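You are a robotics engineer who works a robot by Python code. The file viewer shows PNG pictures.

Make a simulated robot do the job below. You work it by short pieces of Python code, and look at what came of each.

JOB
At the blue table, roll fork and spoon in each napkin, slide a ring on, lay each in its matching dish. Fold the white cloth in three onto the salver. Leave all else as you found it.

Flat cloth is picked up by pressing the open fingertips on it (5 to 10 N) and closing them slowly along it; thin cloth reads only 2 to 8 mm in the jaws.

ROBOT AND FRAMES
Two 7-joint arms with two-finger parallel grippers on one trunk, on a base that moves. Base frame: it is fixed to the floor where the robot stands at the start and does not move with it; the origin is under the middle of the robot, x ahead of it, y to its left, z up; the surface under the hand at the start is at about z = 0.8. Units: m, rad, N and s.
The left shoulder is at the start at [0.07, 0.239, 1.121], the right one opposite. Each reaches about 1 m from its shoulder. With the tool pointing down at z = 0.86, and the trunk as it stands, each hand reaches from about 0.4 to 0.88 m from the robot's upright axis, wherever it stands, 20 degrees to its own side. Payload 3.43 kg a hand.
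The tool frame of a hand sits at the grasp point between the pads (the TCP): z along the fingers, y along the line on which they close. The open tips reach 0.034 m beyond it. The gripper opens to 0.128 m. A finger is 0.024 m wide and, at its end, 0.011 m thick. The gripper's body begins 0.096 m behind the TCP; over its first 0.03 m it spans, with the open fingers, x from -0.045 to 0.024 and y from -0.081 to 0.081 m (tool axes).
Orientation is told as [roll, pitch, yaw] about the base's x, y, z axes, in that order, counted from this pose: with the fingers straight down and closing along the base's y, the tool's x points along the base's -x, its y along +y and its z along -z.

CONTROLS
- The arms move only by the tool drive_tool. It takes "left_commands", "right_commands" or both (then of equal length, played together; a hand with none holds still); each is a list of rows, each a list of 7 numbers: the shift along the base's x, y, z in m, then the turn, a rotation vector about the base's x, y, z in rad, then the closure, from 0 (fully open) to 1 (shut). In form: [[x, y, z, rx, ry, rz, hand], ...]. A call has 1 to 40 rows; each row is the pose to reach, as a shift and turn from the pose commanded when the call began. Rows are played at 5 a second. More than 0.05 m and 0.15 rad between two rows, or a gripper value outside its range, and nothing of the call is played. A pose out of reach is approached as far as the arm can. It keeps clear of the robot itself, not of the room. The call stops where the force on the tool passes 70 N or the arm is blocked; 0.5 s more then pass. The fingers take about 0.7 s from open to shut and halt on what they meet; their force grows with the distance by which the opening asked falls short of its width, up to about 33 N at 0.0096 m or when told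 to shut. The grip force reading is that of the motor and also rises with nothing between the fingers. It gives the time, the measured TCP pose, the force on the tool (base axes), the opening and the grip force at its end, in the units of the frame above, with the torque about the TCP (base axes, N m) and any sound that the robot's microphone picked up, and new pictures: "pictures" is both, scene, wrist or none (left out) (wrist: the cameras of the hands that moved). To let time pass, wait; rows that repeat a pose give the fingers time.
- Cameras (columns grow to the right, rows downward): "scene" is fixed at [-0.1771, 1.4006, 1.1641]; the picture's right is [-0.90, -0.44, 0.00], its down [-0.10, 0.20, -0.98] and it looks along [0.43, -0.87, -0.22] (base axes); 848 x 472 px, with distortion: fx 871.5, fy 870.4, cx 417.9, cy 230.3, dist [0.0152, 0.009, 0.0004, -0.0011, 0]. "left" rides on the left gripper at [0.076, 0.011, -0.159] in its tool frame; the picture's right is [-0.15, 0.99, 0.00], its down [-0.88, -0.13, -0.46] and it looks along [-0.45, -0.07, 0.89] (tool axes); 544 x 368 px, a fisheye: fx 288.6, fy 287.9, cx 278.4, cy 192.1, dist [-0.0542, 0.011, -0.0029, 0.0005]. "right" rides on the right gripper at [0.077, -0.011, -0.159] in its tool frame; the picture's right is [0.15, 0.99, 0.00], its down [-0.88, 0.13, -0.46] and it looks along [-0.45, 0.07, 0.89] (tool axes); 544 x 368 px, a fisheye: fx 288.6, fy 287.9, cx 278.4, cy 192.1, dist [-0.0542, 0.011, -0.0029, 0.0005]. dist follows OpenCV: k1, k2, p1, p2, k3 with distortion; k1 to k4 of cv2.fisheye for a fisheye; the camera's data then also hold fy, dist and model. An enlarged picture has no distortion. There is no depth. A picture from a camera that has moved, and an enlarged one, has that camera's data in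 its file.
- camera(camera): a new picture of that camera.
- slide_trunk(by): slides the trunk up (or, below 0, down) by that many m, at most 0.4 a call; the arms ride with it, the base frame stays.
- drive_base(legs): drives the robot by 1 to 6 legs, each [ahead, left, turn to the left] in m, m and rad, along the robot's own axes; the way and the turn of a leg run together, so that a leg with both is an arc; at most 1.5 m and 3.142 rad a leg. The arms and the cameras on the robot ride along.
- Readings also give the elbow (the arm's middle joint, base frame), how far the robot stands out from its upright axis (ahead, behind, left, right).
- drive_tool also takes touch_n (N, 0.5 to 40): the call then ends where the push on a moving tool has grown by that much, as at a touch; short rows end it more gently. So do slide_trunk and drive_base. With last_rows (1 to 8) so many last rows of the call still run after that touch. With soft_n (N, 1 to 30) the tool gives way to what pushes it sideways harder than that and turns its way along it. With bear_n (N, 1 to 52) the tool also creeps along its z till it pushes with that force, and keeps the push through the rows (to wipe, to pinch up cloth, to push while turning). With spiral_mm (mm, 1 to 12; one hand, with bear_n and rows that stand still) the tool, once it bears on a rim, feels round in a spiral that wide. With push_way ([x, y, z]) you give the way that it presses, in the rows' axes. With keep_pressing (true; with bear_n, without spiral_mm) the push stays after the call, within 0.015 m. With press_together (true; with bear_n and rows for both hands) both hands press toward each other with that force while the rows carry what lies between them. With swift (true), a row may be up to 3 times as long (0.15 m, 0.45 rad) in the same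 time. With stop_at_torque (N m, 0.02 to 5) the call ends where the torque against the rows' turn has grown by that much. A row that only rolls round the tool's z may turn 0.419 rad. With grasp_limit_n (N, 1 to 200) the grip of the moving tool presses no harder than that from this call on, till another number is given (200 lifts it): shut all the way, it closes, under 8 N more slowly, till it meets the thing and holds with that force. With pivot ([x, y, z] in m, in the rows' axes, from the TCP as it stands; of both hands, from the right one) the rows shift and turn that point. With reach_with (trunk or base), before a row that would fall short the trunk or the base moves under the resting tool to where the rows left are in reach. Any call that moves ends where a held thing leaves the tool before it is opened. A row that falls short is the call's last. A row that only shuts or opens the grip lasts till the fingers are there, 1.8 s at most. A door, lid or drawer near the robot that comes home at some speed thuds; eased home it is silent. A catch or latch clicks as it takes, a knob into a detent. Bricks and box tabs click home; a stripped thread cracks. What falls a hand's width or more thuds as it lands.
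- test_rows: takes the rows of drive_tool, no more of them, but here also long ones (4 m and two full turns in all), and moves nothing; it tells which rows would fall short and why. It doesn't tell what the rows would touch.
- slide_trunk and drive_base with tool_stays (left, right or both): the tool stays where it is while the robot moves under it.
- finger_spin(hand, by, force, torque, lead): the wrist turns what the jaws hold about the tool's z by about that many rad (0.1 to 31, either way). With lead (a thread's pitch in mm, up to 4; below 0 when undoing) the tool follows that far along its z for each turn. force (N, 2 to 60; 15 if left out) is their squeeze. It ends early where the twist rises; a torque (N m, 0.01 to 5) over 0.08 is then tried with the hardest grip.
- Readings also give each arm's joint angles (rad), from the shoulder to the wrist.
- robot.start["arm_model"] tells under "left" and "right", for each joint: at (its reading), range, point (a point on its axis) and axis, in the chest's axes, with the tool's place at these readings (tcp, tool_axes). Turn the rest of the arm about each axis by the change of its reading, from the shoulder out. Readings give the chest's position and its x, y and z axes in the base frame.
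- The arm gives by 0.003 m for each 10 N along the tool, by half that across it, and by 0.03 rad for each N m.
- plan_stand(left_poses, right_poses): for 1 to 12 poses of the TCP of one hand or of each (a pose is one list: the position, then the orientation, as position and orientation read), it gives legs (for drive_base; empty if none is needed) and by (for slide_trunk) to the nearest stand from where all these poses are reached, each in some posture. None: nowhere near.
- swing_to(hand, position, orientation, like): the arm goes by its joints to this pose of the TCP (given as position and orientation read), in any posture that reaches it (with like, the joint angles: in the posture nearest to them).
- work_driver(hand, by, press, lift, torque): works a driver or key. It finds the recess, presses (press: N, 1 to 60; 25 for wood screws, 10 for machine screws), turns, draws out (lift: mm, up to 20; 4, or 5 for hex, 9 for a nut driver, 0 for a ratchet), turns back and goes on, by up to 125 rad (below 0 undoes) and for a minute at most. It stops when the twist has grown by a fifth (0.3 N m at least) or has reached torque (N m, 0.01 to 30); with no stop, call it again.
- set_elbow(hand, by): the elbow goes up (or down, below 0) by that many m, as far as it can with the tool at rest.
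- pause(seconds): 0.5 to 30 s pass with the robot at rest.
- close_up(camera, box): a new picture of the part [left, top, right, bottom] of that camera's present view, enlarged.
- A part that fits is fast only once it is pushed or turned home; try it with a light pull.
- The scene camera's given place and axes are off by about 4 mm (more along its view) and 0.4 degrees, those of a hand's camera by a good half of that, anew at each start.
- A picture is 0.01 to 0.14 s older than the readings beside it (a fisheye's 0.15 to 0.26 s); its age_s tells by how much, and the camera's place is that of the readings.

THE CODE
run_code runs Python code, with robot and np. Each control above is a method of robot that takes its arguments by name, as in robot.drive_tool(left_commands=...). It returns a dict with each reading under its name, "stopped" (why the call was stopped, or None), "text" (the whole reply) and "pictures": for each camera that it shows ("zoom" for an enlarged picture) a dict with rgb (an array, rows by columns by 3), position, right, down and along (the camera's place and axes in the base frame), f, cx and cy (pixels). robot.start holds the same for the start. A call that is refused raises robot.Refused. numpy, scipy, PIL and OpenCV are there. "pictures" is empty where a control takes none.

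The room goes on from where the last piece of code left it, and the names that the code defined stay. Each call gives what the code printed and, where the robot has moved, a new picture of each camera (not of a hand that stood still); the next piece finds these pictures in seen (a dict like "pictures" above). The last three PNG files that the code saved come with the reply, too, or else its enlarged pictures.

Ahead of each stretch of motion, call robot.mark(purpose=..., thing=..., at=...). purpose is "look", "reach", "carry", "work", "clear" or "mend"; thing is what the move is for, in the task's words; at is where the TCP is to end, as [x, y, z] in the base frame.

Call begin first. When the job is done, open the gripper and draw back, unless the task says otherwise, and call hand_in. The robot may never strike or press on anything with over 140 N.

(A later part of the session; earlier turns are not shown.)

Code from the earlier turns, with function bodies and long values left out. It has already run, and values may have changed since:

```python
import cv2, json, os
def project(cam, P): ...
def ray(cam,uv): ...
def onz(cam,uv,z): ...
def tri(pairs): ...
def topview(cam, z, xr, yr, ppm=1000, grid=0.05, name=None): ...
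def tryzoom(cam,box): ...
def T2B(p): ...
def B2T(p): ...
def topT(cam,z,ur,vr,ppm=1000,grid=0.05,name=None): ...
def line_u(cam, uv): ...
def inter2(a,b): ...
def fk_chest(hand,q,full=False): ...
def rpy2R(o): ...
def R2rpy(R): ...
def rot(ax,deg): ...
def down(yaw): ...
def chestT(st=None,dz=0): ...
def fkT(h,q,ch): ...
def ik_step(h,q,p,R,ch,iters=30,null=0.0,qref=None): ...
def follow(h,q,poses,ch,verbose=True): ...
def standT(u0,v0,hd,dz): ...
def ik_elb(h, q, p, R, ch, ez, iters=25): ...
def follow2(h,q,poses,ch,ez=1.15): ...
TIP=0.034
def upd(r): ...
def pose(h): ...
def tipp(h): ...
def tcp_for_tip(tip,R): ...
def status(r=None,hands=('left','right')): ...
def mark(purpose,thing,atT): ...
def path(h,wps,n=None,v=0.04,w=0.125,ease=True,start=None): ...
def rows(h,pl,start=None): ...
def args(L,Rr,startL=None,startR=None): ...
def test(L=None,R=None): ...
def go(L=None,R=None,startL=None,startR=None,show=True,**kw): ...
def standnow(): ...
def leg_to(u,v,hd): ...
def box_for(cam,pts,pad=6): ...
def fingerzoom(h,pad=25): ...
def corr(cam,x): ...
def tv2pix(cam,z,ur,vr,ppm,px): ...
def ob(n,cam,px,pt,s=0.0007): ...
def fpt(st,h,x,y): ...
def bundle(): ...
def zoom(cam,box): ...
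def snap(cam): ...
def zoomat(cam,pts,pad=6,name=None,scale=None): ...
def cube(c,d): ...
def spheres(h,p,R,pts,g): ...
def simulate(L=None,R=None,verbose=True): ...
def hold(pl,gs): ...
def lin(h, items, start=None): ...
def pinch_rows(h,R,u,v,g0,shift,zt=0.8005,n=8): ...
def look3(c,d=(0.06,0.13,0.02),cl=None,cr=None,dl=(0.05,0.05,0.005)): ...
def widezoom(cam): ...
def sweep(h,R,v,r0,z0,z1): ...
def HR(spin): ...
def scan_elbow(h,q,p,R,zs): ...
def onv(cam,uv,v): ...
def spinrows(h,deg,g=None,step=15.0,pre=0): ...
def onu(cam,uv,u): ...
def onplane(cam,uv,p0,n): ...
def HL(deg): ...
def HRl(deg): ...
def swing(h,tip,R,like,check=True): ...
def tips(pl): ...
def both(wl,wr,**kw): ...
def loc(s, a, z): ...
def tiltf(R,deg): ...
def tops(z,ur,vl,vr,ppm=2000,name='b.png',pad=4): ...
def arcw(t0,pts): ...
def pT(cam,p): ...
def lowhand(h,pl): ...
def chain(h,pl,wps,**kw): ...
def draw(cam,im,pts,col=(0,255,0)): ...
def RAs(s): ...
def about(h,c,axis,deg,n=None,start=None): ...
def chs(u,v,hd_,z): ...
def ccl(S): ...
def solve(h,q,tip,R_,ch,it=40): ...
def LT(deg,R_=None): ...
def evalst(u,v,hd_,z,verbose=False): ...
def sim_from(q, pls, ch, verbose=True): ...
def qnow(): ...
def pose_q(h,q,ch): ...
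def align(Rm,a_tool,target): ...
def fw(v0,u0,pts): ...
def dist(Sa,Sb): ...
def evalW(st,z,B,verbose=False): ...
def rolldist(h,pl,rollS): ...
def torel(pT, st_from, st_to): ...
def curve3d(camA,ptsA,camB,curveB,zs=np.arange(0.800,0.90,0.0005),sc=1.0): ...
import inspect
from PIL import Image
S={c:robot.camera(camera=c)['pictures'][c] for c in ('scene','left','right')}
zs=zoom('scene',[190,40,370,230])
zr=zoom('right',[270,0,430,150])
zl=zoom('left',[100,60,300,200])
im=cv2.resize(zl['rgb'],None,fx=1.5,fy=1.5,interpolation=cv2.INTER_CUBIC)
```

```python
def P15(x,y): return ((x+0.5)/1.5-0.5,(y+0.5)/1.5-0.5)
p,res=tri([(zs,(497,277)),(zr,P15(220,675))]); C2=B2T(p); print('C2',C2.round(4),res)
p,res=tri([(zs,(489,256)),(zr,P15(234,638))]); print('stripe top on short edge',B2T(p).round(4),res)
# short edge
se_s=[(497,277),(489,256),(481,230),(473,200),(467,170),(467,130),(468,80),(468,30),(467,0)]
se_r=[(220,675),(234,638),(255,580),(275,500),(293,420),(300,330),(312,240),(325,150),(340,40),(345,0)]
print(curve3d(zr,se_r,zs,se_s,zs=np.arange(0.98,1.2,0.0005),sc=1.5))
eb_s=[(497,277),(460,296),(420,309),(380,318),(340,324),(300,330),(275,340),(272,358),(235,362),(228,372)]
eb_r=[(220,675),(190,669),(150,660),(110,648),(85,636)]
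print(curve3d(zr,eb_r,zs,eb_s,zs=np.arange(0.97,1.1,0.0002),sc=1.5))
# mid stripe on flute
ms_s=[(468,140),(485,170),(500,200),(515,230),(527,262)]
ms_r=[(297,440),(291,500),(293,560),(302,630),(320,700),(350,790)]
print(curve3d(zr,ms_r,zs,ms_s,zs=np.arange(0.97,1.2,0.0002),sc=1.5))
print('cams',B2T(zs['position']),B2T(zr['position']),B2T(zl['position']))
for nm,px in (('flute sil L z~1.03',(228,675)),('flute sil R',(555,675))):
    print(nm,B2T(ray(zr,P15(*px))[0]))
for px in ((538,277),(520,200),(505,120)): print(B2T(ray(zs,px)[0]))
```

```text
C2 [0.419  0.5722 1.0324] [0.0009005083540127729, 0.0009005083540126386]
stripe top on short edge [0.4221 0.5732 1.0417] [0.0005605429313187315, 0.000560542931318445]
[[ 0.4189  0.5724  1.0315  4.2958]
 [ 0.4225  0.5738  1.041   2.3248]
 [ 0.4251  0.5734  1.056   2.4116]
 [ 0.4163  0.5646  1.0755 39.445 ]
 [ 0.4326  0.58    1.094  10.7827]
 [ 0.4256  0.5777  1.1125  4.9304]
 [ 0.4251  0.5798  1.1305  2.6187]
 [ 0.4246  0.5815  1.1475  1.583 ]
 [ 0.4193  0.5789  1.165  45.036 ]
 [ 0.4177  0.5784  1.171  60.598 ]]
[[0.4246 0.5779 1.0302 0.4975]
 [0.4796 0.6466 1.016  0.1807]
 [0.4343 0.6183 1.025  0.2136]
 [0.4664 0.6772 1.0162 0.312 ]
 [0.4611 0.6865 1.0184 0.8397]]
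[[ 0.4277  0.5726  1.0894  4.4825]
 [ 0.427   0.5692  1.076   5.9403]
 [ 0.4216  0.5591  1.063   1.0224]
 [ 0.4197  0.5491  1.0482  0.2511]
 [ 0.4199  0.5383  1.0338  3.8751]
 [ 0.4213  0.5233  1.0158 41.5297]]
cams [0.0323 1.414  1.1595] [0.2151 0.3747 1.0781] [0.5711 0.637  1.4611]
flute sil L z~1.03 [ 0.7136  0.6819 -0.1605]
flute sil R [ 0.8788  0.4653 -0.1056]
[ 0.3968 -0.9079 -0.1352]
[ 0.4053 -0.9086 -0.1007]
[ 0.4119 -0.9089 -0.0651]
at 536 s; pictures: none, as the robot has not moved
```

```python
def RY(yaw,pitch=0): return rot('z',yaw-90)@rot('u',-pitch)@HR(180)
print(RY(45).round(2))
print([ (j['range']) for j in robot.start['arm_model']['right']['joints']] if 'joints' in robot.start['arm_model']['right'] else robot.start['arm_model']['right'])
for yaw,pitch in ((45,0),(45,10),(45,20),(50,15)):
    Rg=RY(yaw,pitch); d=np.array([np.cos(np.radians(yaw)),np.sin(np.radians(yaw)),0]); y=Rg[:,1]
    E=np.array([0.4246,0.5815,1.15]); c=E-0.016*y
    pl=path('right',[(c-0.03*d,Rg,0.036)])
    pl=chain('right',pl,[(c+0.02*d,None,None)])
    pl=chain('right',pl,[(c+0.012*d+[0,0,-0.105],None,None)])
    print(yaw,pitch,Rg[:,2].round(2),len(pl)); simulate(None,pl); test(None,pl)
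```

```text
[[ 0.    0.71  0.71]
 [-0.   -0.71  0.71]
 [ 1.   -0.    0.  ]]
{'at': [1.8216, 0.04643, -1.48178, 1.45002, -1.33326, 1.69506, -1.70938], 'range': [[-1.15192, 2.96706], [-0.40143, 2.56563], [-2.56563, 2.56563], [0.03491, 2.51327], [-2.86234, 2.86234], [-2.00713, 2.00713], [-3.00197, 3.00197]], 'point': [[0.066, -0.1659, 0.0002], [0.066, -0.2421, 0.0], [0.1903, -0.2481, 0.0323], [0.4809, -0.2297, 0.1109], [0.5271, -0.1294, 0.1326], [0.5589, 0.0953, 0.1622], [0.5591, 0.0956, 0.1072]], 'axis': [[0.0, -1.0, -0.0023], [0.2515, 0.0023, -0.9678], [0.9668, -0.047, 0.2512], [-0.2545, -0.0911, 0.9628], [0.1386, 0.9818, 0.1296], [-0.9901, 0.1403, -0.004], [0.0047, 0.005, -1.0]], 'slides': [False, False, False, False, False, False, False], 'tcp': [0.56, 0.0965, -0.0738], 'tool_axes': [[-1.0, 0.0022, -0.0047], [0.0022, 1.0, 0.005], [0.0047, 0.005, -1.0]]}
45 0 [0.71 0.71 0.  ] 14
arm-arm min 0.130 at row 8, end 0.236; counter 0.288; lowest link z {'left': np.float64(1.286), 'right': np.float64(0.967)}
   left [ 1.59  0.62 -1.14  1.42  2.17 -1.75 -2.65] elbow [0.3  0.92 1.37]
   right [ 0.66  0.42 -1.42  2.02 -0.71 -0.69 -1.75] elbow [0.17 0.08 1.03]
TEST 0 14 every row is in reach
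45 10 [ 0.7   0.7  -0.17] 14
arm-arm min 0.129 at row 8, end 0.212; counter 0.286; lowest link z {'left': np.float64(1.286), 'right': np.float64(0.972)}
   left [ 1.59  0.62 -1.14  1.42  2.17 -1.75 -2.65] elbow [0.3  0.92 1.37]
   right [ 0.84  0.42 -1.52  2.1  -0.38 -0.87 -1.86] elbow [0.22 0.08 1.08]
TEST 0 14 every row is in reach
45 20 [ 0.66  0.66 -0.34] 14
arm-arm min 0.123 at row 8, end 0.175; counter 0.285; lowest link z {'left': np.float64(1.286), 'right': np.float64(0.976)}
   left [ 1.59  0.62 -1.14  1.42  2.17 -1.75 -2.65] elbow [0.3  0.92 1.37]
   right [ 0.99  0.39 -1.58  2.15 -0.09 -1.01 -1.92] elbow [0.26 0.08 1.12]
TEST 0 14 every row is in reach
50 15 [ 0.62  0.74 -0.26] 14
arm-arm min 0.126 at row 8, end 0.193; counter 0.284; lowest link z {'left': np.float64(1.286), 'right': np.float64(0.974)}
   left [ 1.59  0.62 -1.14  1.42  2.17 -1.75 -2.65] elbow [0.3  0.92 1.37]
   right [ 0.97  0.45 -1.59  2.11 -0.21 -0.82 -1.88] elbow [0.25 0.06 1.12]
TEST 0 14 every row is in reach
at 536 s; pictures: scene
```

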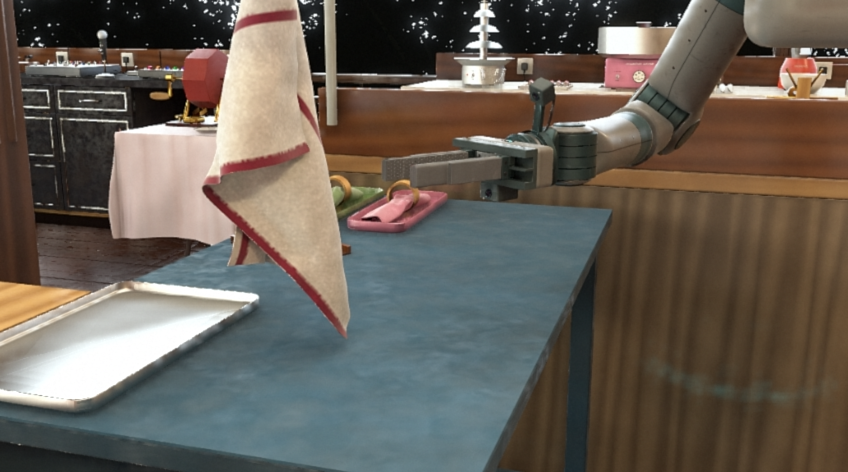

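```python
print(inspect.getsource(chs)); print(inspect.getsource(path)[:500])
ch=chestT(); q0=qnow()
Rg=RY(45,0); d=Rg[:,2]; y=Rg[:,1]; E=np.array([0.4246,0.5815,1.15]); c=E-0.016*y
pl=path('right',[(c-0.03*d,Rg,0.036)]); pl=chain('right',pl,[(c+0.02*d,None,None)]); pl=chain('right',pl,[(c+0.012*d+[0,0,-0.105],None,None)])
Q1=sim_from(q0,{'right':pl},ch)
for lean in (40,55):
    RF=LT(lean)
    pr=path('right',[((0.45,0.47,1.30),RF,0.0)],start=pl[-1][:2],n=24)
    pL=path('left',[((0.45,0.725,1.30),RF,0.0)],n=24)
    Q2=sim_from(Q1,{'left':pL,'right':pr},ch)
    for base in ((-0.03,0.5,0),(-0.03,0.58,0)):
        ch2=chs(*base,1.348); print('base',base)
        Q3=dict(Q2)
        for (u,z) in ((0.5,1.28),(0.66,1.05),(0.74,0.95),(0.60,0.83)):
            out=[]
            for h,v in (('left',0.725),('right',0.47)):
                q,e,s,pts=solve(h,Q3[h],(u,v,z),RF,ch2); Q3[h]=q; out.append((np.round(q,2).tolist(),round(e,3)))
            print('  ',u,z,out)
```

```text
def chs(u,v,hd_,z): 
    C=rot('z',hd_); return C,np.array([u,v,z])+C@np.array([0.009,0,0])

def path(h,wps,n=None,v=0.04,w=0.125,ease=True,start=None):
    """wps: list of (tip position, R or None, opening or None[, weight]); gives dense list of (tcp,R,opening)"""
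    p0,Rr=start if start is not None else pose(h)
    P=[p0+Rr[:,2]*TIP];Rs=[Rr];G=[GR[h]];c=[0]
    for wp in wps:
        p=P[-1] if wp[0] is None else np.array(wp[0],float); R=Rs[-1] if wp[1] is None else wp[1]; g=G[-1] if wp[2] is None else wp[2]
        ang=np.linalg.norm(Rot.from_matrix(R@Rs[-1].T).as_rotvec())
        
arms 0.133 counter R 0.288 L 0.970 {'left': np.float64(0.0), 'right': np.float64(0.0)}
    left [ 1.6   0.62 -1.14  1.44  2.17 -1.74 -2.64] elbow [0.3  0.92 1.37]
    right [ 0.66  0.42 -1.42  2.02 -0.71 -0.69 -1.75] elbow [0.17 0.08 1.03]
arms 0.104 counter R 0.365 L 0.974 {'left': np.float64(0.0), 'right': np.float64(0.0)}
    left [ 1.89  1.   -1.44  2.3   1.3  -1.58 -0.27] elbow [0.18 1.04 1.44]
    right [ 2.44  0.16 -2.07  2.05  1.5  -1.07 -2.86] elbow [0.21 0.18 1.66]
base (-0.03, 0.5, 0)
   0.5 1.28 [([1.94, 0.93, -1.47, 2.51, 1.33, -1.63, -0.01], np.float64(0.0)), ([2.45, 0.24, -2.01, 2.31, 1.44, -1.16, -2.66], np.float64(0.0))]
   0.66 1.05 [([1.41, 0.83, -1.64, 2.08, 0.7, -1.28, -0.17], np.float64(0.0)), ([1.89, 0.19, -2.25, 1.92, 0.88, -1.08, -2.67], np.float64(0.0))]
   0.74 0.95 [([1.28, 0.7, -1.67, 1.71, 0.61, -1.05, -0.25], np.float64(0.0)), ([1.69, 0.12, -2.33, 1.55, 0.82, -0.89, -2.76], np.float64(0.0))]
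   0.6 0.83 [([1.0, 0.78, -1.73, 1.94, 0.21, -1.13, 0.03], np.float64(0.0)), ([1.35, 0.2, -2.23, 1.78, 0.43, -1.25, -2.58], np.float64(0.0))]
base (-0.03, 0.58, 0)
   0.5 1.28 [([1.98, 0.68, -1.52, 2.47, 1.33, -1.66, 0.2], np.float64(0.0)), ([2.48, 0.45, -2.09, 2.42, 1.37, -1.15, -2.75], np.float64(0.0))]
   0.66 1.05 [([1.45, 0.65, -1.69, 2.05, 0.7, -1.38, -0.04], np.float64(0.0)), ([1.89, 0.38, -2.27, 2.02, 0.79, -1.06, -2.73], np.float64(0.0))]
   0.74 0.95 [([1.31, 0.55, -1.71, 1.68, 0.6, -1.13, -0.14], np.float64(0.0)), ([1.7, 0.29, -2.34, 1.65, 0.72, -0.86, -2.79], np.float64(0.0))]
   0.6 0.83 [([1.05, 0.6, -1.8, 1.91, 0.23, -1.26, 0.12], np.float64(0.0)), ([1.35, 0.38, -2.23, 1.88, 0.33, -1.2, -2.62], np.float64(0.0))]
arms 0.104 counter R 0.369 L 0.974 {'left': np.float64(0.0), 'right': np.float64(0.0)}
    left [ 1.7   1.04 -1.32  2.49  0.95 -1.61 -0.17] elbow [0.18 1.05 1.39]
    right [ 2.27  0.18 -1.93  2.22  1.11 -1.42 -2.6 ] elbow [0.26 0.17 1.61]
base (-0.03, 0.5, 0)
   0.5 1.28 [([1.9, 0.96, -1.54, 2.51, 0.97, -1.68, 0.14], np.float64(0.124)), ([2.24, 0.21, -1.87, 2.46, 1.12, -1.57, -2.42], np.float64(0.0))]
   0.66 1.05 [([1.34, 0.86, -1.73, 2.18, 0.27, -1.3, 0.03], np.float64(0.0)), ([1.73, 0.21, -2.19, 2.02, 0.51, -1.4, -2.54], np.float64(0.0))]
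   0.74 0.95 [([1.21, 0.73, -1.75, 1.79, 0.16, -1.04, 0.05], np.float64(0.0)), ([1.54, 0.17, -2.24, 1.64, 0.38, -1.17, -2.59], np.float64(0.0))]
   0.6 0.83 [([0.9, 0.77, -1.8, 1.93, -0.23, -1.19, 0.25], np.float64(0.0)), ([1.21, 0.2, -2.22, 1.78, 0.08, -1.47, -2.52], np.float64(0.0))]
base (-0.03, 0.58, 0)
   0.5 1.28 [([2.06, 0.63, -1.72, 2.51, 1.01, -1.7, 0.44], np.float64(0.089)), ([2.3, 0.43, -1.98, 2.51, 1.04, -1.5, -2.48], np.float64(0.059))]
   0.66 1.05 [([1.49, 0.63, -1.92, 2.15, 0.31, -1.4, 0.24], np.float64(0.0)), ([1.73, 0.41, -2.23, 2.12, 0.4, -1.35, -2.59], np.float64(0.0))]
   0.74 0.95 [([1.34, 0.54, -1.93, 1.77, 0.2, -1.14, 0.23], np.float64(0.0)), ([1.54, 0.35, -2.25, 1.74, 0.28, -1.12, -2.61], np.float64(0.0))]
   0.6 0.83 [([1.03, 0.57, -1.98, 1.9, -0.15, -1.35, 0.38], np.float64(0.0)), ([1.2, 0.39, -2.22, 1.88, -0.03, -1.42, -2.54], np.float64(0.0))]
at 536 s; pictures: none, as the robot has not moved
```

```python
Rg=RY(45,0); d=Rg[:,2]; y=Rg[:,1]; E=np.array([0.4246,0.5815,1.15]); c=E-0.017*y
tgt=c-0.035*d
pl=path('right',[((0.352,0.543,1.08),None,None),(tgt,Rg,0.038)],v=0.03)
r=test(None,pl)
if 'every row' in r['text']:
    mark('reach','white cloth',tgt-d*TIP)
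    go(None,pl)
    zr=zoom('right',[200,10,400,200]); im=cv2.resize(zr['rgb'],None,fx=1.5,fy=1.5,interpolation=cv2.INTER_CUBIC); Image.fromarray(im).save('b.png')
    zs=zoom('scene',[190,0,400,200]); Image.fromarray(zs['rgb']).save('a.png')
```

```text
TEST 0 7 every row is in reach
t 538.3 stopped: None {}
  right tip [0.3876 0.5683 1.1502] z [ 0.702  0.713 -0.004] y [ 0.713 -0.702 -0.002] w 0.0389 gf 0.1 F [0.14 0.99 2.1 ] M [-0.204  0.262 -0.02 ]
       q [0.834, 0.501, -1.447, 2.347, -0.449, -0.937, -1.888] elbow [0.213 0.045 1.088]
at 538 s; pictures: scene, right, b.png, a.png
```

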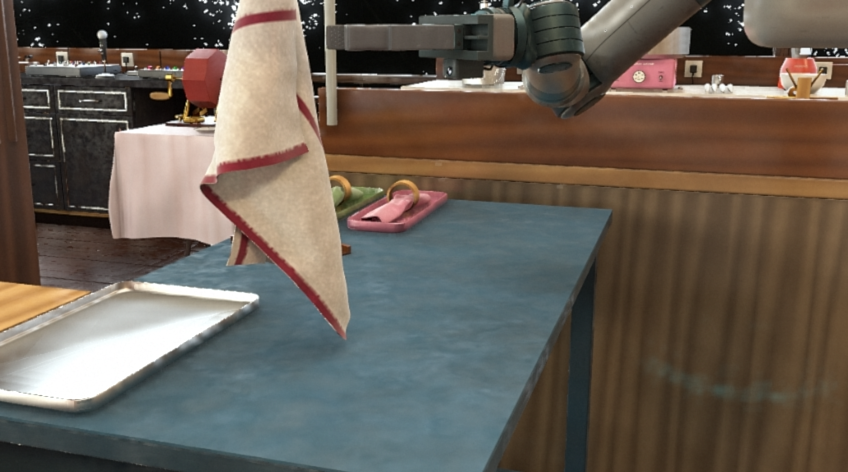

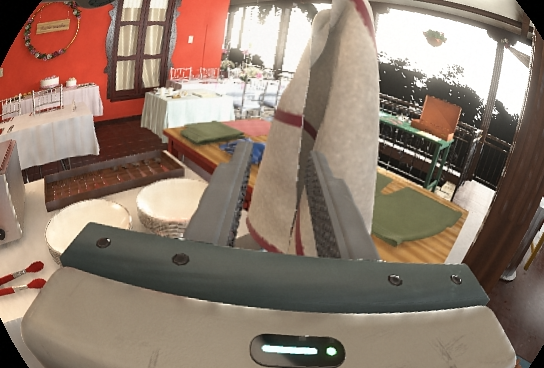

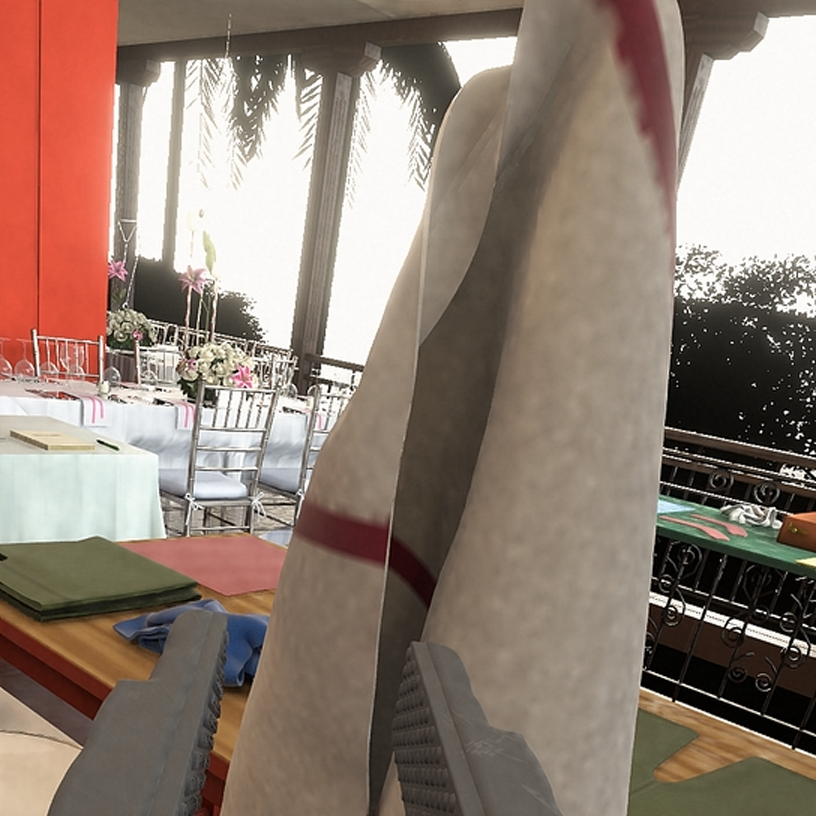

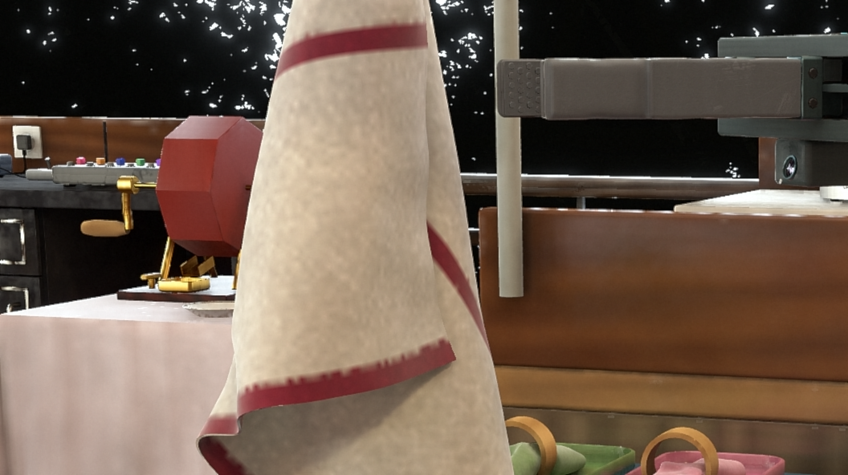

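```python
for a,b in (((426,23),(389,527)),((427,47),(386,567))):
    p,res=tri([(zs,a),(zr,P15(*b))]); print(B2T(p).round(4),res)
Em=B2T(tri([(zs,(426.5,35)),(zr,P15(387.5,547))])[0])
def fingerpts(c,R_,w):
    out=[]
    for sg in (1,-1):
        for lat in (w/2,w/2+0.011):
            for xx in (-0.012,0.012): out.append(c+R_[:,1]*sg*lat+R_[:,0]*xx)
    return out
def drawS(cam,im,pts,col,sc=1.0):
    for p in pts:
        x,y=project(cam,T2B(np.array(p,float)))[0]; cv2.circle(im,(int(round((x+0.5)*sc)),int(round((y+0.5)*sc))),3,col,-1)
im=cv2.resize(zr['rgb'],None,fx=1.5,fy=1.5,interpolation=cv2.INTER_CUBIC)
drawS(zr,im,fingerpts(tipp('right'),pose('right')[1],0.0389),(0,255,0),1.5)
cc=Em-0.0165*y; cc[2]=1.172
drawS(zr,im,fingerpts(cc,Rg,0.0389),(255,255,0),1.5)
drawS(zr,im,fingerpts(cc+0.025*d,Rg,0.0389),(0,255,255),1.5)
Image.fromarray(im).save('b.png'); print(Em,cc)
```

```text
[0.4241 0.5855 1.1782] [0.00014680184611903194, 0.00014680184611918227]
[0.4245 0.5844 1.1683] [0.00021018272490354824, 0.0002101827249039843]
[0.4243 0.5849 1.1733] [0.4126 0.5966 1.172 ]
at 538 s; pictures: b.png
```

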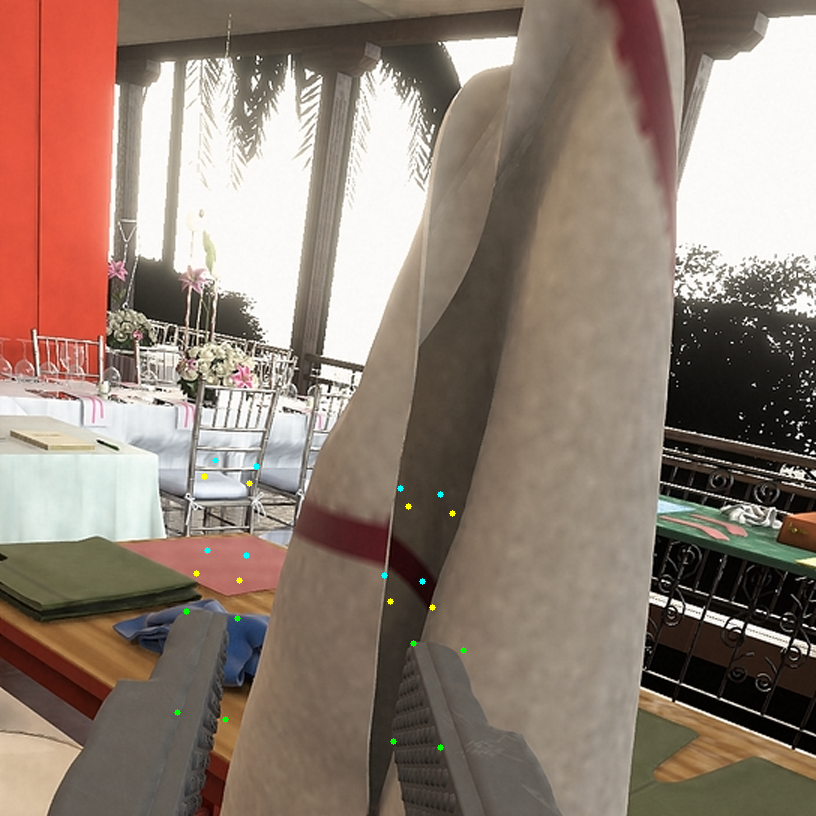

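```python
cc=Em-0.0155*y; cc[2]=1.178
cb=np.array([0.4225,0.575,1.056])-0.014*y
pl=path('right',[(cc-0.008*d,Rg,0.038,2.0),(cc+0.024*d+[0,0,-0.004],None,None,2.5),((cc+cb)/2+0.027*d,None,None,3),(cb+0.027*d,None,None,3)],v=0.02)
r=test(None,pl)
if 'every row' in r['text']:
    mark('reach','white cloth',cb+0.027*d-d*TIP)
    go(None,pl)
    zr=zoom('right',[200,40,400,240]); im=cv2.resize(zr['rgb'],None,fx=1.5,fy=1.5,interpolation=cv2.INTER_CUBIC); Image.fromarray(im).save('b.png')
    zs=zoom('scene',[190,30,400,230]); Image.fromarray(zs['rgb']).save('a.png')
```

```text
TEST 0 13 every row is in reach
t 541.4 stopped: None {}
  right tip [0.4322 0.6041 1.056 ] z [0.708 0.706 0.002] y [ 0.706 -0.708  0.001] w 0.0389 gf 0.0 F [0.06 1.1  2.1 ] M [-0.214  0.264 -0.04 ]
       q [0.693, 0.414, -1.414, 2.025, -0.677, -0.7, -1.761] elbow [0.182 0.079 1.039]
at 541 s; pictures: scene, right, b.png, a.png
```

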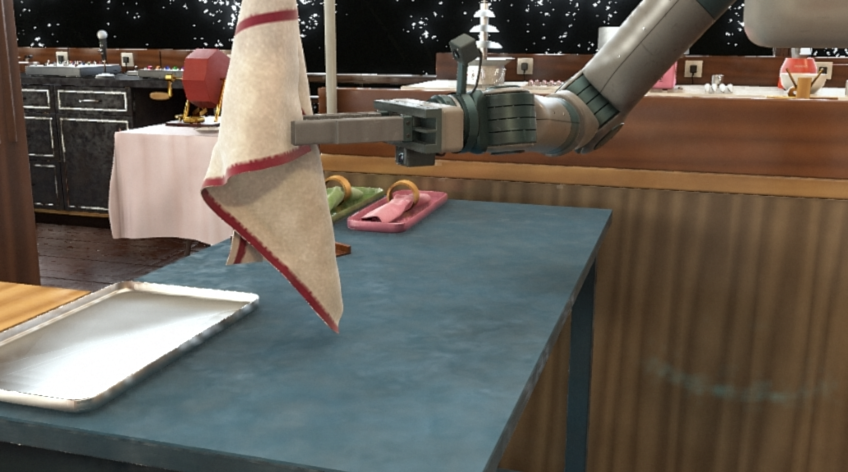

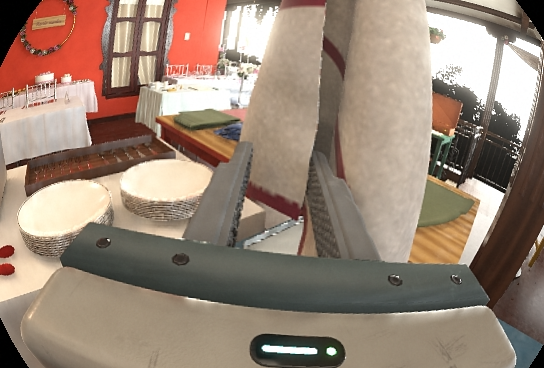

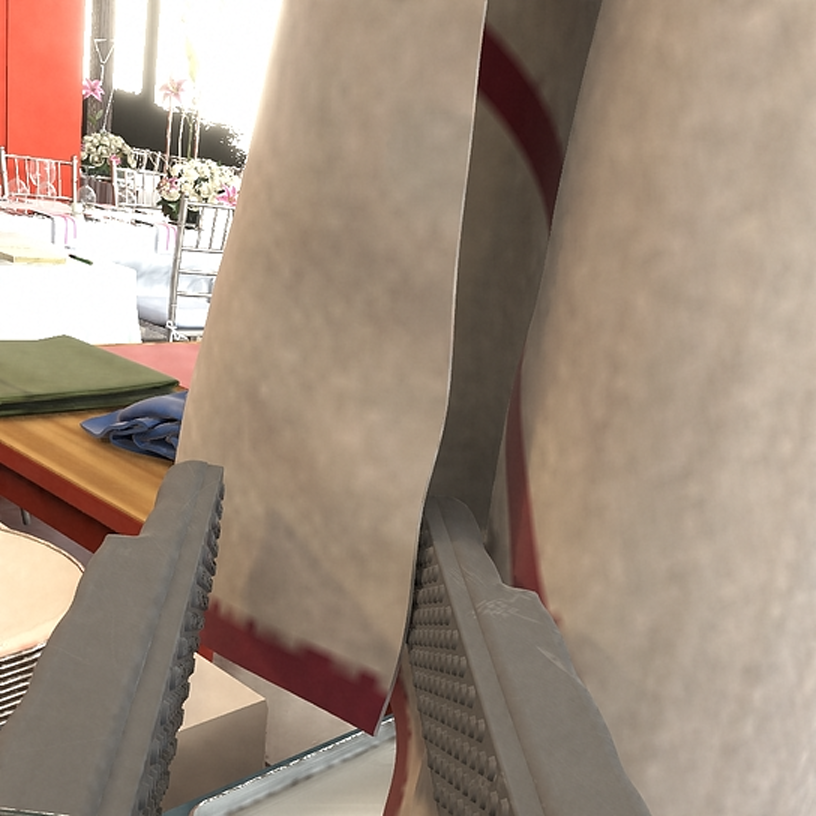

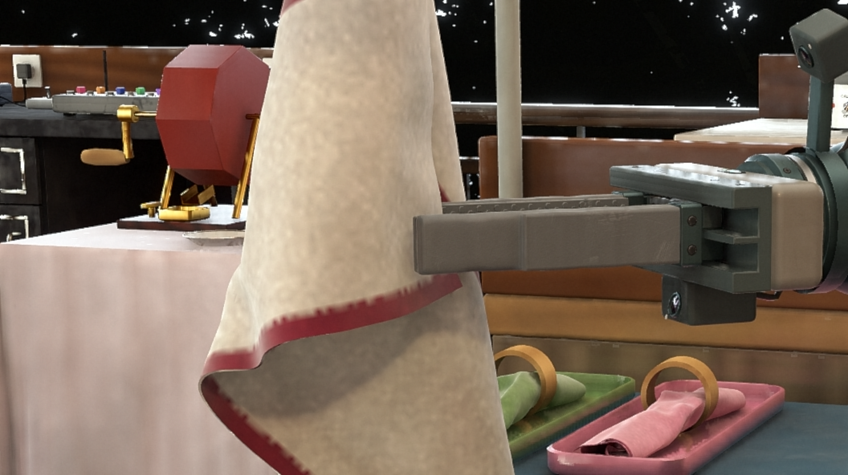

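```python
p,res=tri([(zs,(463,287)),(zr,P15(375,737))]); C2=B2T(p); t=tipp('right'); print(C2.round(4),res,'rel (depth,lat,z)',(t-C2)@d,(C2-t)@y,C2[2]-t[2])
t1=t+y*0.008+np.array([0,0,C2[2]+0.0125-t[2]])
dep=(t-C2)@d; t1=t1+d*np.clip(0.028-dep,-0.005,0.008)
pl=lin('right',[(t+(t1-t)*0.3,Rg,0.034),(t+(t1-t)*0.6,None,0.027),(t+(t1-t)*0.85,None,0.019),(t1,None,0.011),(None,None,0.004),(None,None,0.0),(None,None,0.0)])
mark('reach','white cloth',t1-d*TIP)
go(None,pl,grasp_limit_n=20)
zr=zoom('right',[200,40,400,240]); im=cv2.resize(zr['rgb'],None,fx=1.5,fy=1.5,interpolation=cv2.INTER_CUBIC); Image.fromarray(im).save('b.png')
zs=zoom('scene',[190,30,400,230]); Image.fromarray(zs['rgb']).save('a.png')
```

```text
[0.4175 0.5687 1.032 ] [0.0011001899560707379, 0.001100189956071036] rel (depth,lat,z) 0.03540886105544973 0.014652849345678265 -0.024000994466351067
t 544.1 stopped: None {}
  right tip [0.4343 0.5951 1.0448] z [0.708 0.706 0.001] y [ 0.706 -0.708  0.004] w 0.0019 gf 20.3 F [0.13 0.89 2.4 ] M [-0.258  0.311 -0.02 ]
       q [0.672, 0.433, -1.403, 2.009, -0.709, -0.665, -1.737] elbow [0.174 0.071 1.036]
at 545 s; pictures: scene, right, b.png, a.png
```

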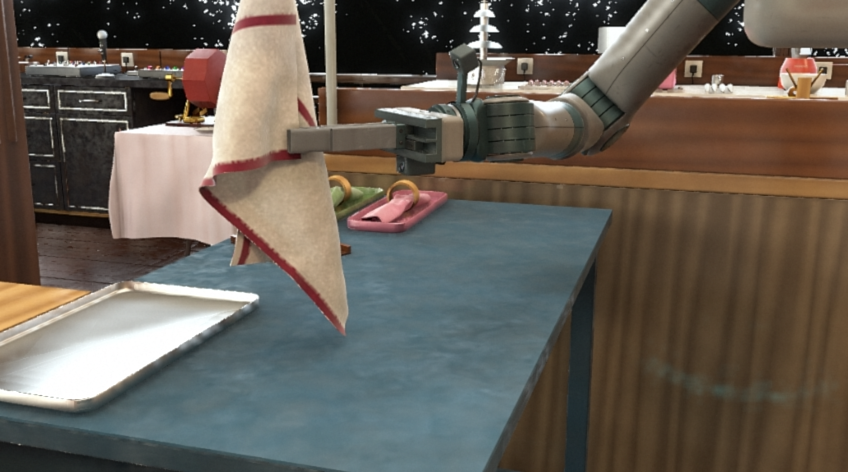

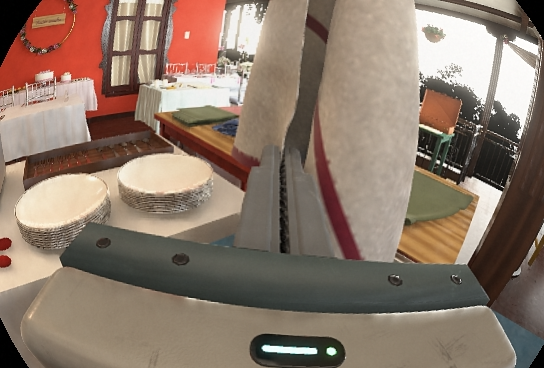

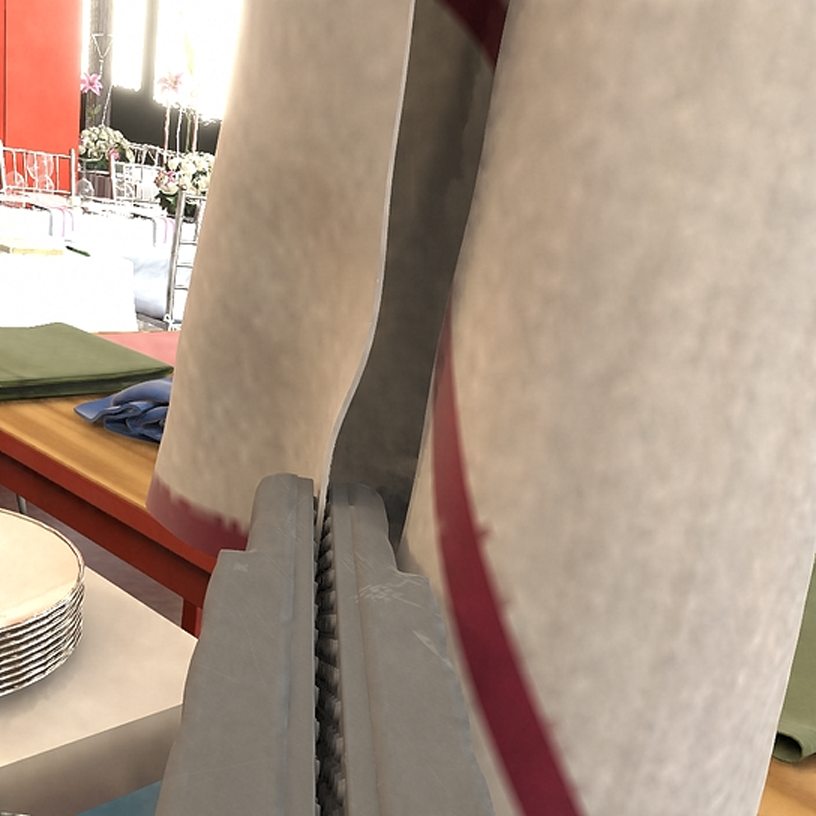

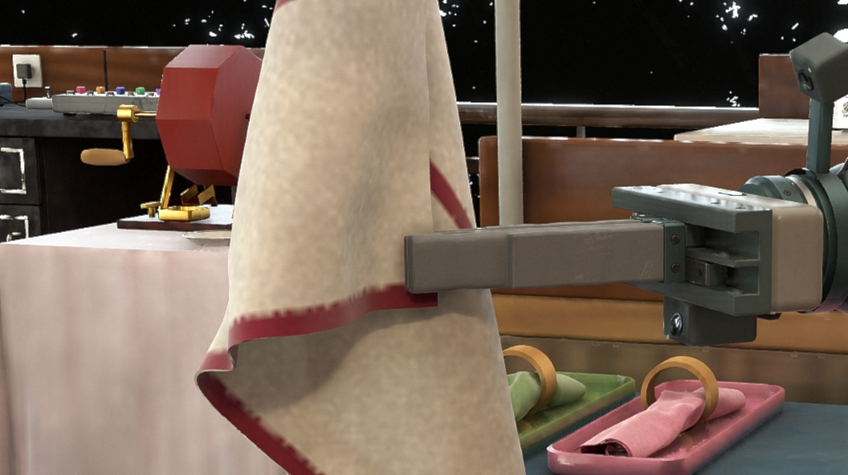

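```python
from scipy.spatial.transform import Rotation as Rot, Slerp
RF=LT(40)
def ease(n,k=3.0):
    sp=np.minimum(1,np.minimum(np.arange(1,n+1),np.arange(n,0,-1))/k); return np.cumsum(sp)/sp.sum()
def spread_plan(n=26,uF=0.46,zF=1.30,Dend=0.25,vc=0.60,az0=200):
    tl=tipp('left'); tr=tipp('right'); Rl=pose('left')[1]; Rr=pose('right')[1]
    dl=tr-tl; D0=np.linalg.norm(dl); el0=np.degrees(np.arcsin(dl[2]/D0))
    sl=Slerp([0,1],Rot.from_matrix([Rl,RF])); sr=Slerp([0,1],Rot.from_matrix([Rr,RF]))
    L=[];R_=[]
    for s in ease(n):
        a=tl+(np.array([uF,vc+Dend/2,zF])-tl)*s+np.array([0.025*np.sin(np.pi*s),0,0])
        el=np.radians(-90*(1-s)); az=np.radians(az0+(270-az0)*s**0.8)
        D=D0+(Dend-D0)*s-0.022*np.sin(np.pi*s**0.6)
        b=a+D*np.array([np.cos(el)*np.cos(az),np.cos(el)*np.sin(az),np.sin(el)])+(dl-np.array([0,0,-D0]))*(1-s)**4
        Ra=sl(s).as_matrix(); Rb=sr(s).as_matrix()
        L.append((a-Ra[:,2]*TIP,Ra,0.0)); R_.append((b-Rb[:,2]*TIP,Rb,0.0))
    return L,R_
L,R_=spread_plan()
for i in range(0,26,3):
    a=tips(L)[i]; b=tips(R_)[i]; dd=(a-b)/np.linalg.norm(a-b)
    print(i,a.round(3),b.round(3),round(np.linalg.norm(a-b),3),'x.d R',round(R_[i][1][:,0]@dd,2),'L',round(L[i][1][:,0]@dd,2),R_[i][1][:,2].round(2))
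dd=simulate(L,R_); print(np.round(dd,3)); r=test(L,R_)
```

```text
0 [0.452 0.584 1.299] [0.431 0.594 1.05 ] 0.25 x.d R 0.99 L 0.09 [ 0.71  0.71 -0.02]
3 [0.461 0.6   1.3  ] [0.413 0.582 1.067] 0.238 x.d R 0.97 L 0.18 [ 0.7   0.7  -0.14]
6 [0.47  0.617 1.3  ] [0.4   0.561 1.085] 0.233 x.d R 0.95 L 0.31 [ 0.69  0.66 -0.28]
9 [0.477 0.635 1.3  ] [0.395 0.536 1.107] 0.232 x.d R 0.93 L 0.46 [ 0.69  0.6  -0.41]
12 [0.48  0.653 1.3  ] [0.397 0.511 1.135] 0.233 x.d R 0.94 L 0.62 [ 0.68  0.51 -0.53]
15 [0.48  0.671 1.3  ] [0.406 0.489 1.168] 0.237 x.d R 0.95 L 0.77 [ 0.67  0.4  -0.63]
18 [0.475 0.689 1.3  ] [0.42  0.474 1.208] 0.241 x.d R 0.98 L 0.89 [ 0.66  0.28 -0.7 ]
21 [0.468 0.707 1.3  ] [0.439 0.468 1.252] 0.245 x.d R 0.99 L 0.97 [ 0.65  0.14 -0.75]
24 [0.461 0.723 1.3  ] [0.458 0.474 1.295] 0.249 x.d R 1.0 L 1.0 [ 0.64  0.02 -0.77]
arm-arm min 0.099 at row 25, end 0.099; counter 0.360; lowest link z {'left': np.float64(1.286), 'right': np.float64(0.981)}
   left [ 1.86  0.99 -1.41  2.27  1.28 -1.58 -0.29] elbow [0.19 1.04 1.43]
   right [ 2.43  0.15 -2.07  2.02  1.51 -1.07 -2.88] elbow [0.21 0.18 1.66]
[0.23  0.226 0.222 0.219 0.217 0.216 0.215 0.214 0.214 0.214 0.215 0.215 0.216 0.217 0.218 0.219 0.22  0.213 0.199 0.185 0.17  0.154 0.137 0.119 0.106 0.099]
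TEST 26 26 every row is in reach
at 545 s; pictures: scene
```

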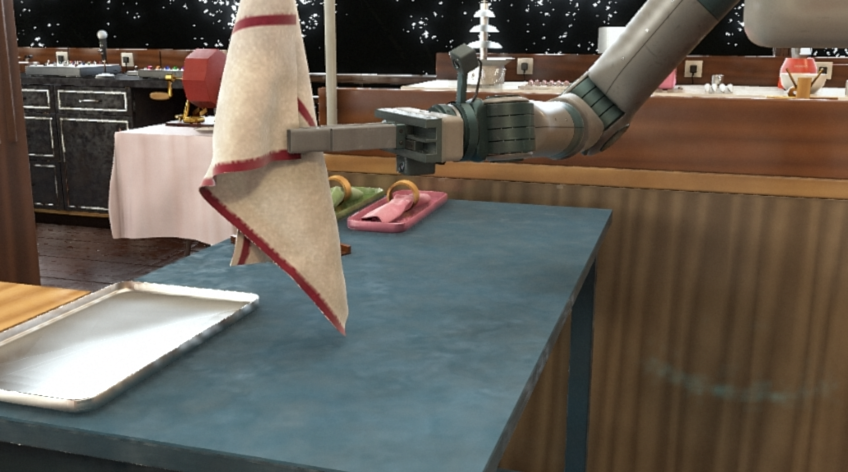

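```python
if 'every row' in r['text']:
    mark('work','white cloth',R_[-1][0])
    go(L,R_)
```

```text
t 551.3 stopped: None {}
  left tip [0.4591 0.7241 1.3005] z [ 0.637  0.003 -0.771] y [ 0.771 -0.01   0.637] w 0.0019 gf 19.2 F [ 0.71 -2.02 -1.  ] M [ 0.307 -0.045  0.18 ]
       q [1.796, 0.965, -1.311, 2.279, 1.281, -1.651, -0.302] elbow [0.195 1.035 1.417]
  right tip [0.4595 0.4741 1.3001] z [ 0.644 -0.002 -0.765] y [ 0.765 -0.003  0.644] w 0.0019 gf 20.3 F [-0.6  1.4  0.9] M [-0.14   0.081 -0.16 ]
       q [1.997, 0.274, -1.573, 2.037, 1.297, -1.614, -2.962] elbow [0.305 0.136 1.522]
at 552 s; pictures: scene, right, left
```

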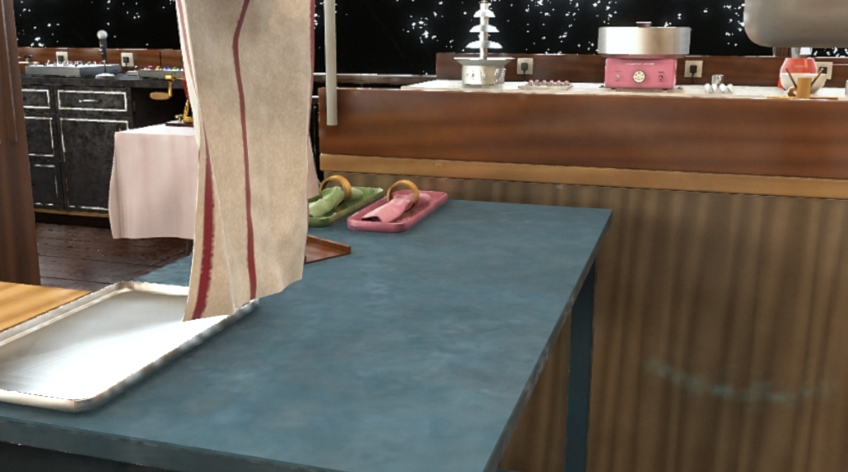

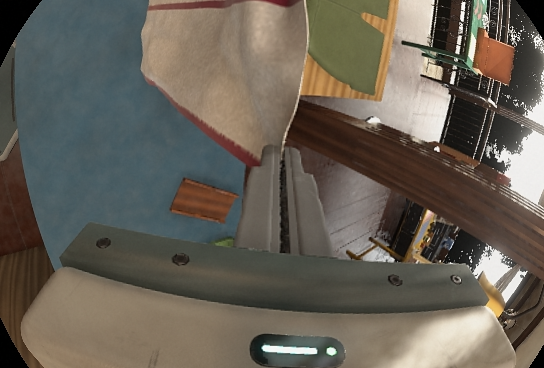

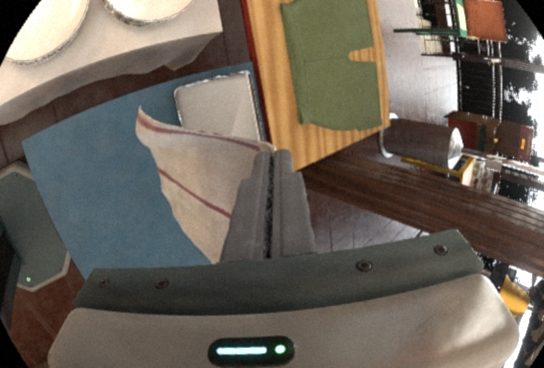

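```python
zs=zoom('scene',[60,0,460,340]); Image.fromarray(cv2.resize(zs['rgb'],None,fx=1.5,fy=1.5,interpolation=cv2.INTER_CUBIC)).save('a.png')
zr=zoom('right',[120,0,330,200]); Image.fromarray(cv2.resize(zr['rgb'],None,fx=1.5,fy=1.5,interpolation=cv2.INTER_CUBIC)).save('b.png')
zl=zoom('left',[120,80,320,280]); Image.fromarray(cv2.resize(zl['rgb'],None,fx=1.5,fy=1.5,interpolation=cv2.INTER_CUBIC)).save('c.png')
```

```text
at 552 s; pictures: a.png, b.png, c.png
```

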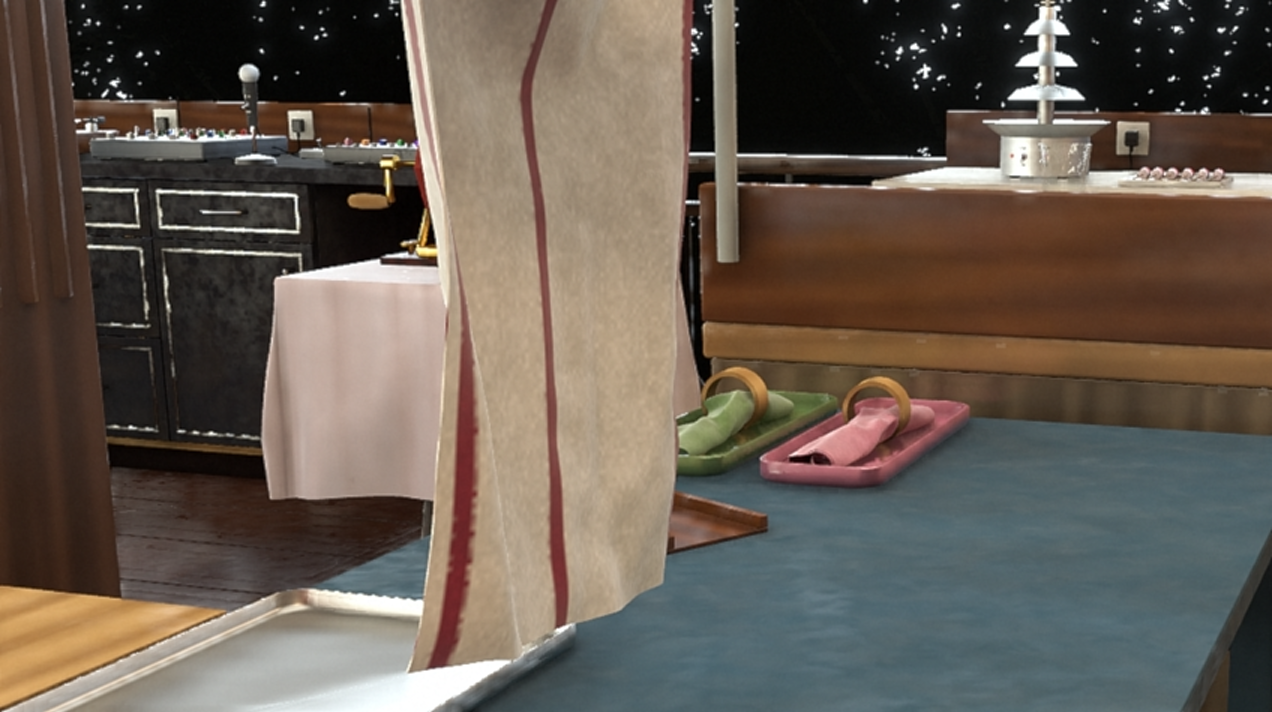

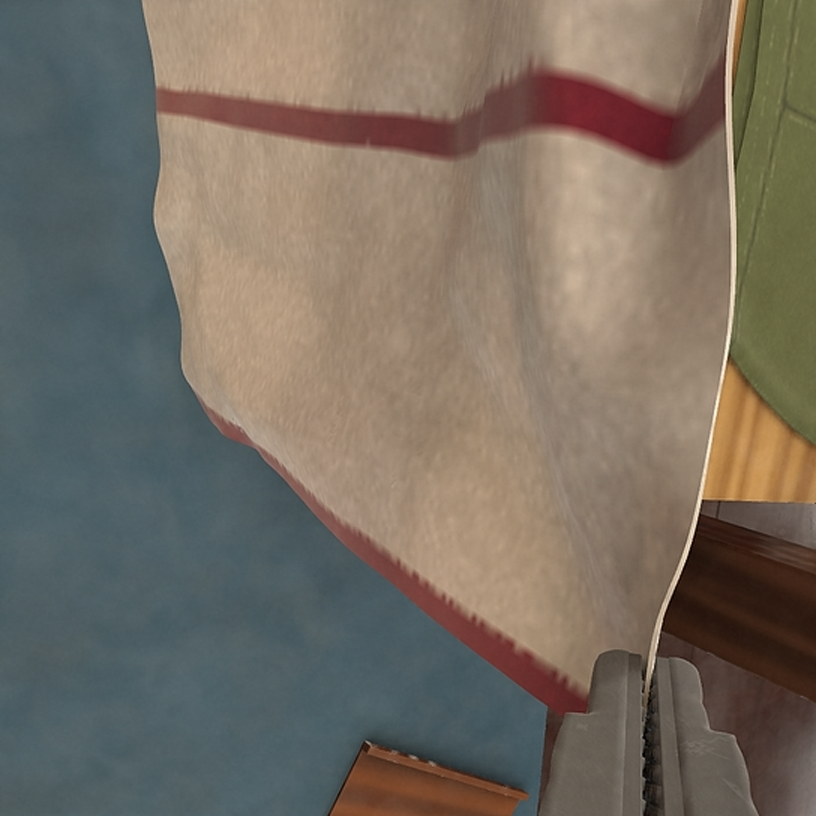

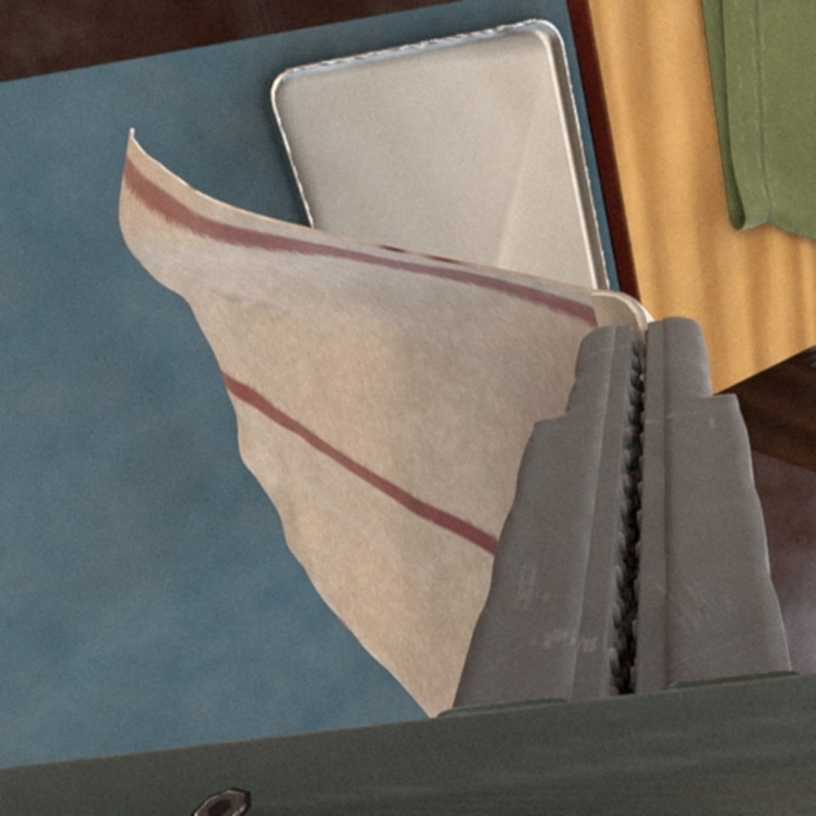

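```python
def T3(*pairs):
    p,res=tri([(c,P15(*px)) for c,px in pairs]); p=B2T(p); print(p.round(4),np.round(res,4)); return p
c3=T3((zs,(409,672)),(zl,(132,130)))
m=T3((zs,(561,626)),(zl,(228,381)),(zr,(157,100)))
sA=T3((zs,(438,667)),(zl,(125,168)))
for px in ((225,436),(183,370),(200,400)): T3((zs,(664,582)),(zr,px))
T3((zs,(621,609)),(zr,(154,215)))
T3((zs,(527,90)),(zr,(460,135)))
# top edge mid
for u in (0.46,0.47):
    D_=B2T(ray(zr,P15(727,90)))[0]; p=B2T(zr['position'])
    for v in (0.585,0.6): print('top mid',(p+D_*(v-p[1])/D_[1]).round(3))
    break
eA_s=[(409,672),(425,600),(433,520),(440,400),(445,300),(435,220),(415,110),(403,0)]
eA_l=[(132,130),(150,158),(190,187),(250,212),(320,232),(400,248),(500,270),(600,290)]
print(curve3d(zs,eA_s,zl,eA_l,zs=np.arange(0.85,1.25,0.0002),sc=1.5) if 0 else '')
for px in eA_s: print(onv(zs,P15(*px),0.75).round(3))
for px in ((664,582),(675,400),(680,250),(692,0)): print(onv(zs,P15(*px),0.46).round(3))
```

```text
[0.4585 0.7729 0.9051] [0.001 0.001]
[0.4612 0.6342 0.8842] [0.0011 0.0023 0.0014]
[0.4513 0.7577 0.9031] [0.0012 0.0012]
[0.4813 0.4767 0.8622] [0.0031 0.0031]
[0.4611 0.5131 0.8735] [0.0005 0.0005]
[0.4693 0.4973 0.8686] [0.0011 0.0011]
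[0.4527 0.5856 0.8797] [0.0014 0.0014]
[0.4835 0.6079 1.1461] [0.0023 0.0023]
top mid [0.422 0.585 1.337]
top mid [0.463 0.6   1.294]

[[0.472 0.75  0.896]]
[[0.462 0.75  0.93 ]]
[[0.456 0.75  0.966]]
[[0.449 0.75  1.019]]
[[0.444 0.75  1.062]]
[[0.447 0.75  1.095]]
[[0.454 0.75  1.139]]
[[0.456 0.75  1.183]]
[[0.486 0.46  0.857]]
[[0.476 0.46  0.967]]
[[0.47  0.46  1.054]]
[[0.46  0.46  1.192]]
at 552 s; pictures: none, as the robot has not moved
```

```python
for px in ((272,95),(285,70),(535,20),(560,35),(310,228),(607,285),(420,43)): print('zl',B2T(onz(zl,P15(*px),0.815)[0]).round(3))
zs2=zoom('scene',[0,260,280,420]); Image.fromarray(zs2['rgb']).save('a.png')
print(standnow())
```

```text
zl [0.561 0.772 0.815]
zl [0.574 0.785 0.815]
zl [0.76  0.786 0.815]
zl [0.778 0.773 0.815]
zl [0.559 0.691 0.815]
zl [0.779 0.584 0.815]
zl [0.667 0.785 0.815]
(np.float64(-0.14189183333480668), np.float64(0.4662996328895054), np.float64(-0.7161972439135281))
at 552 s; pictures: a.png
```

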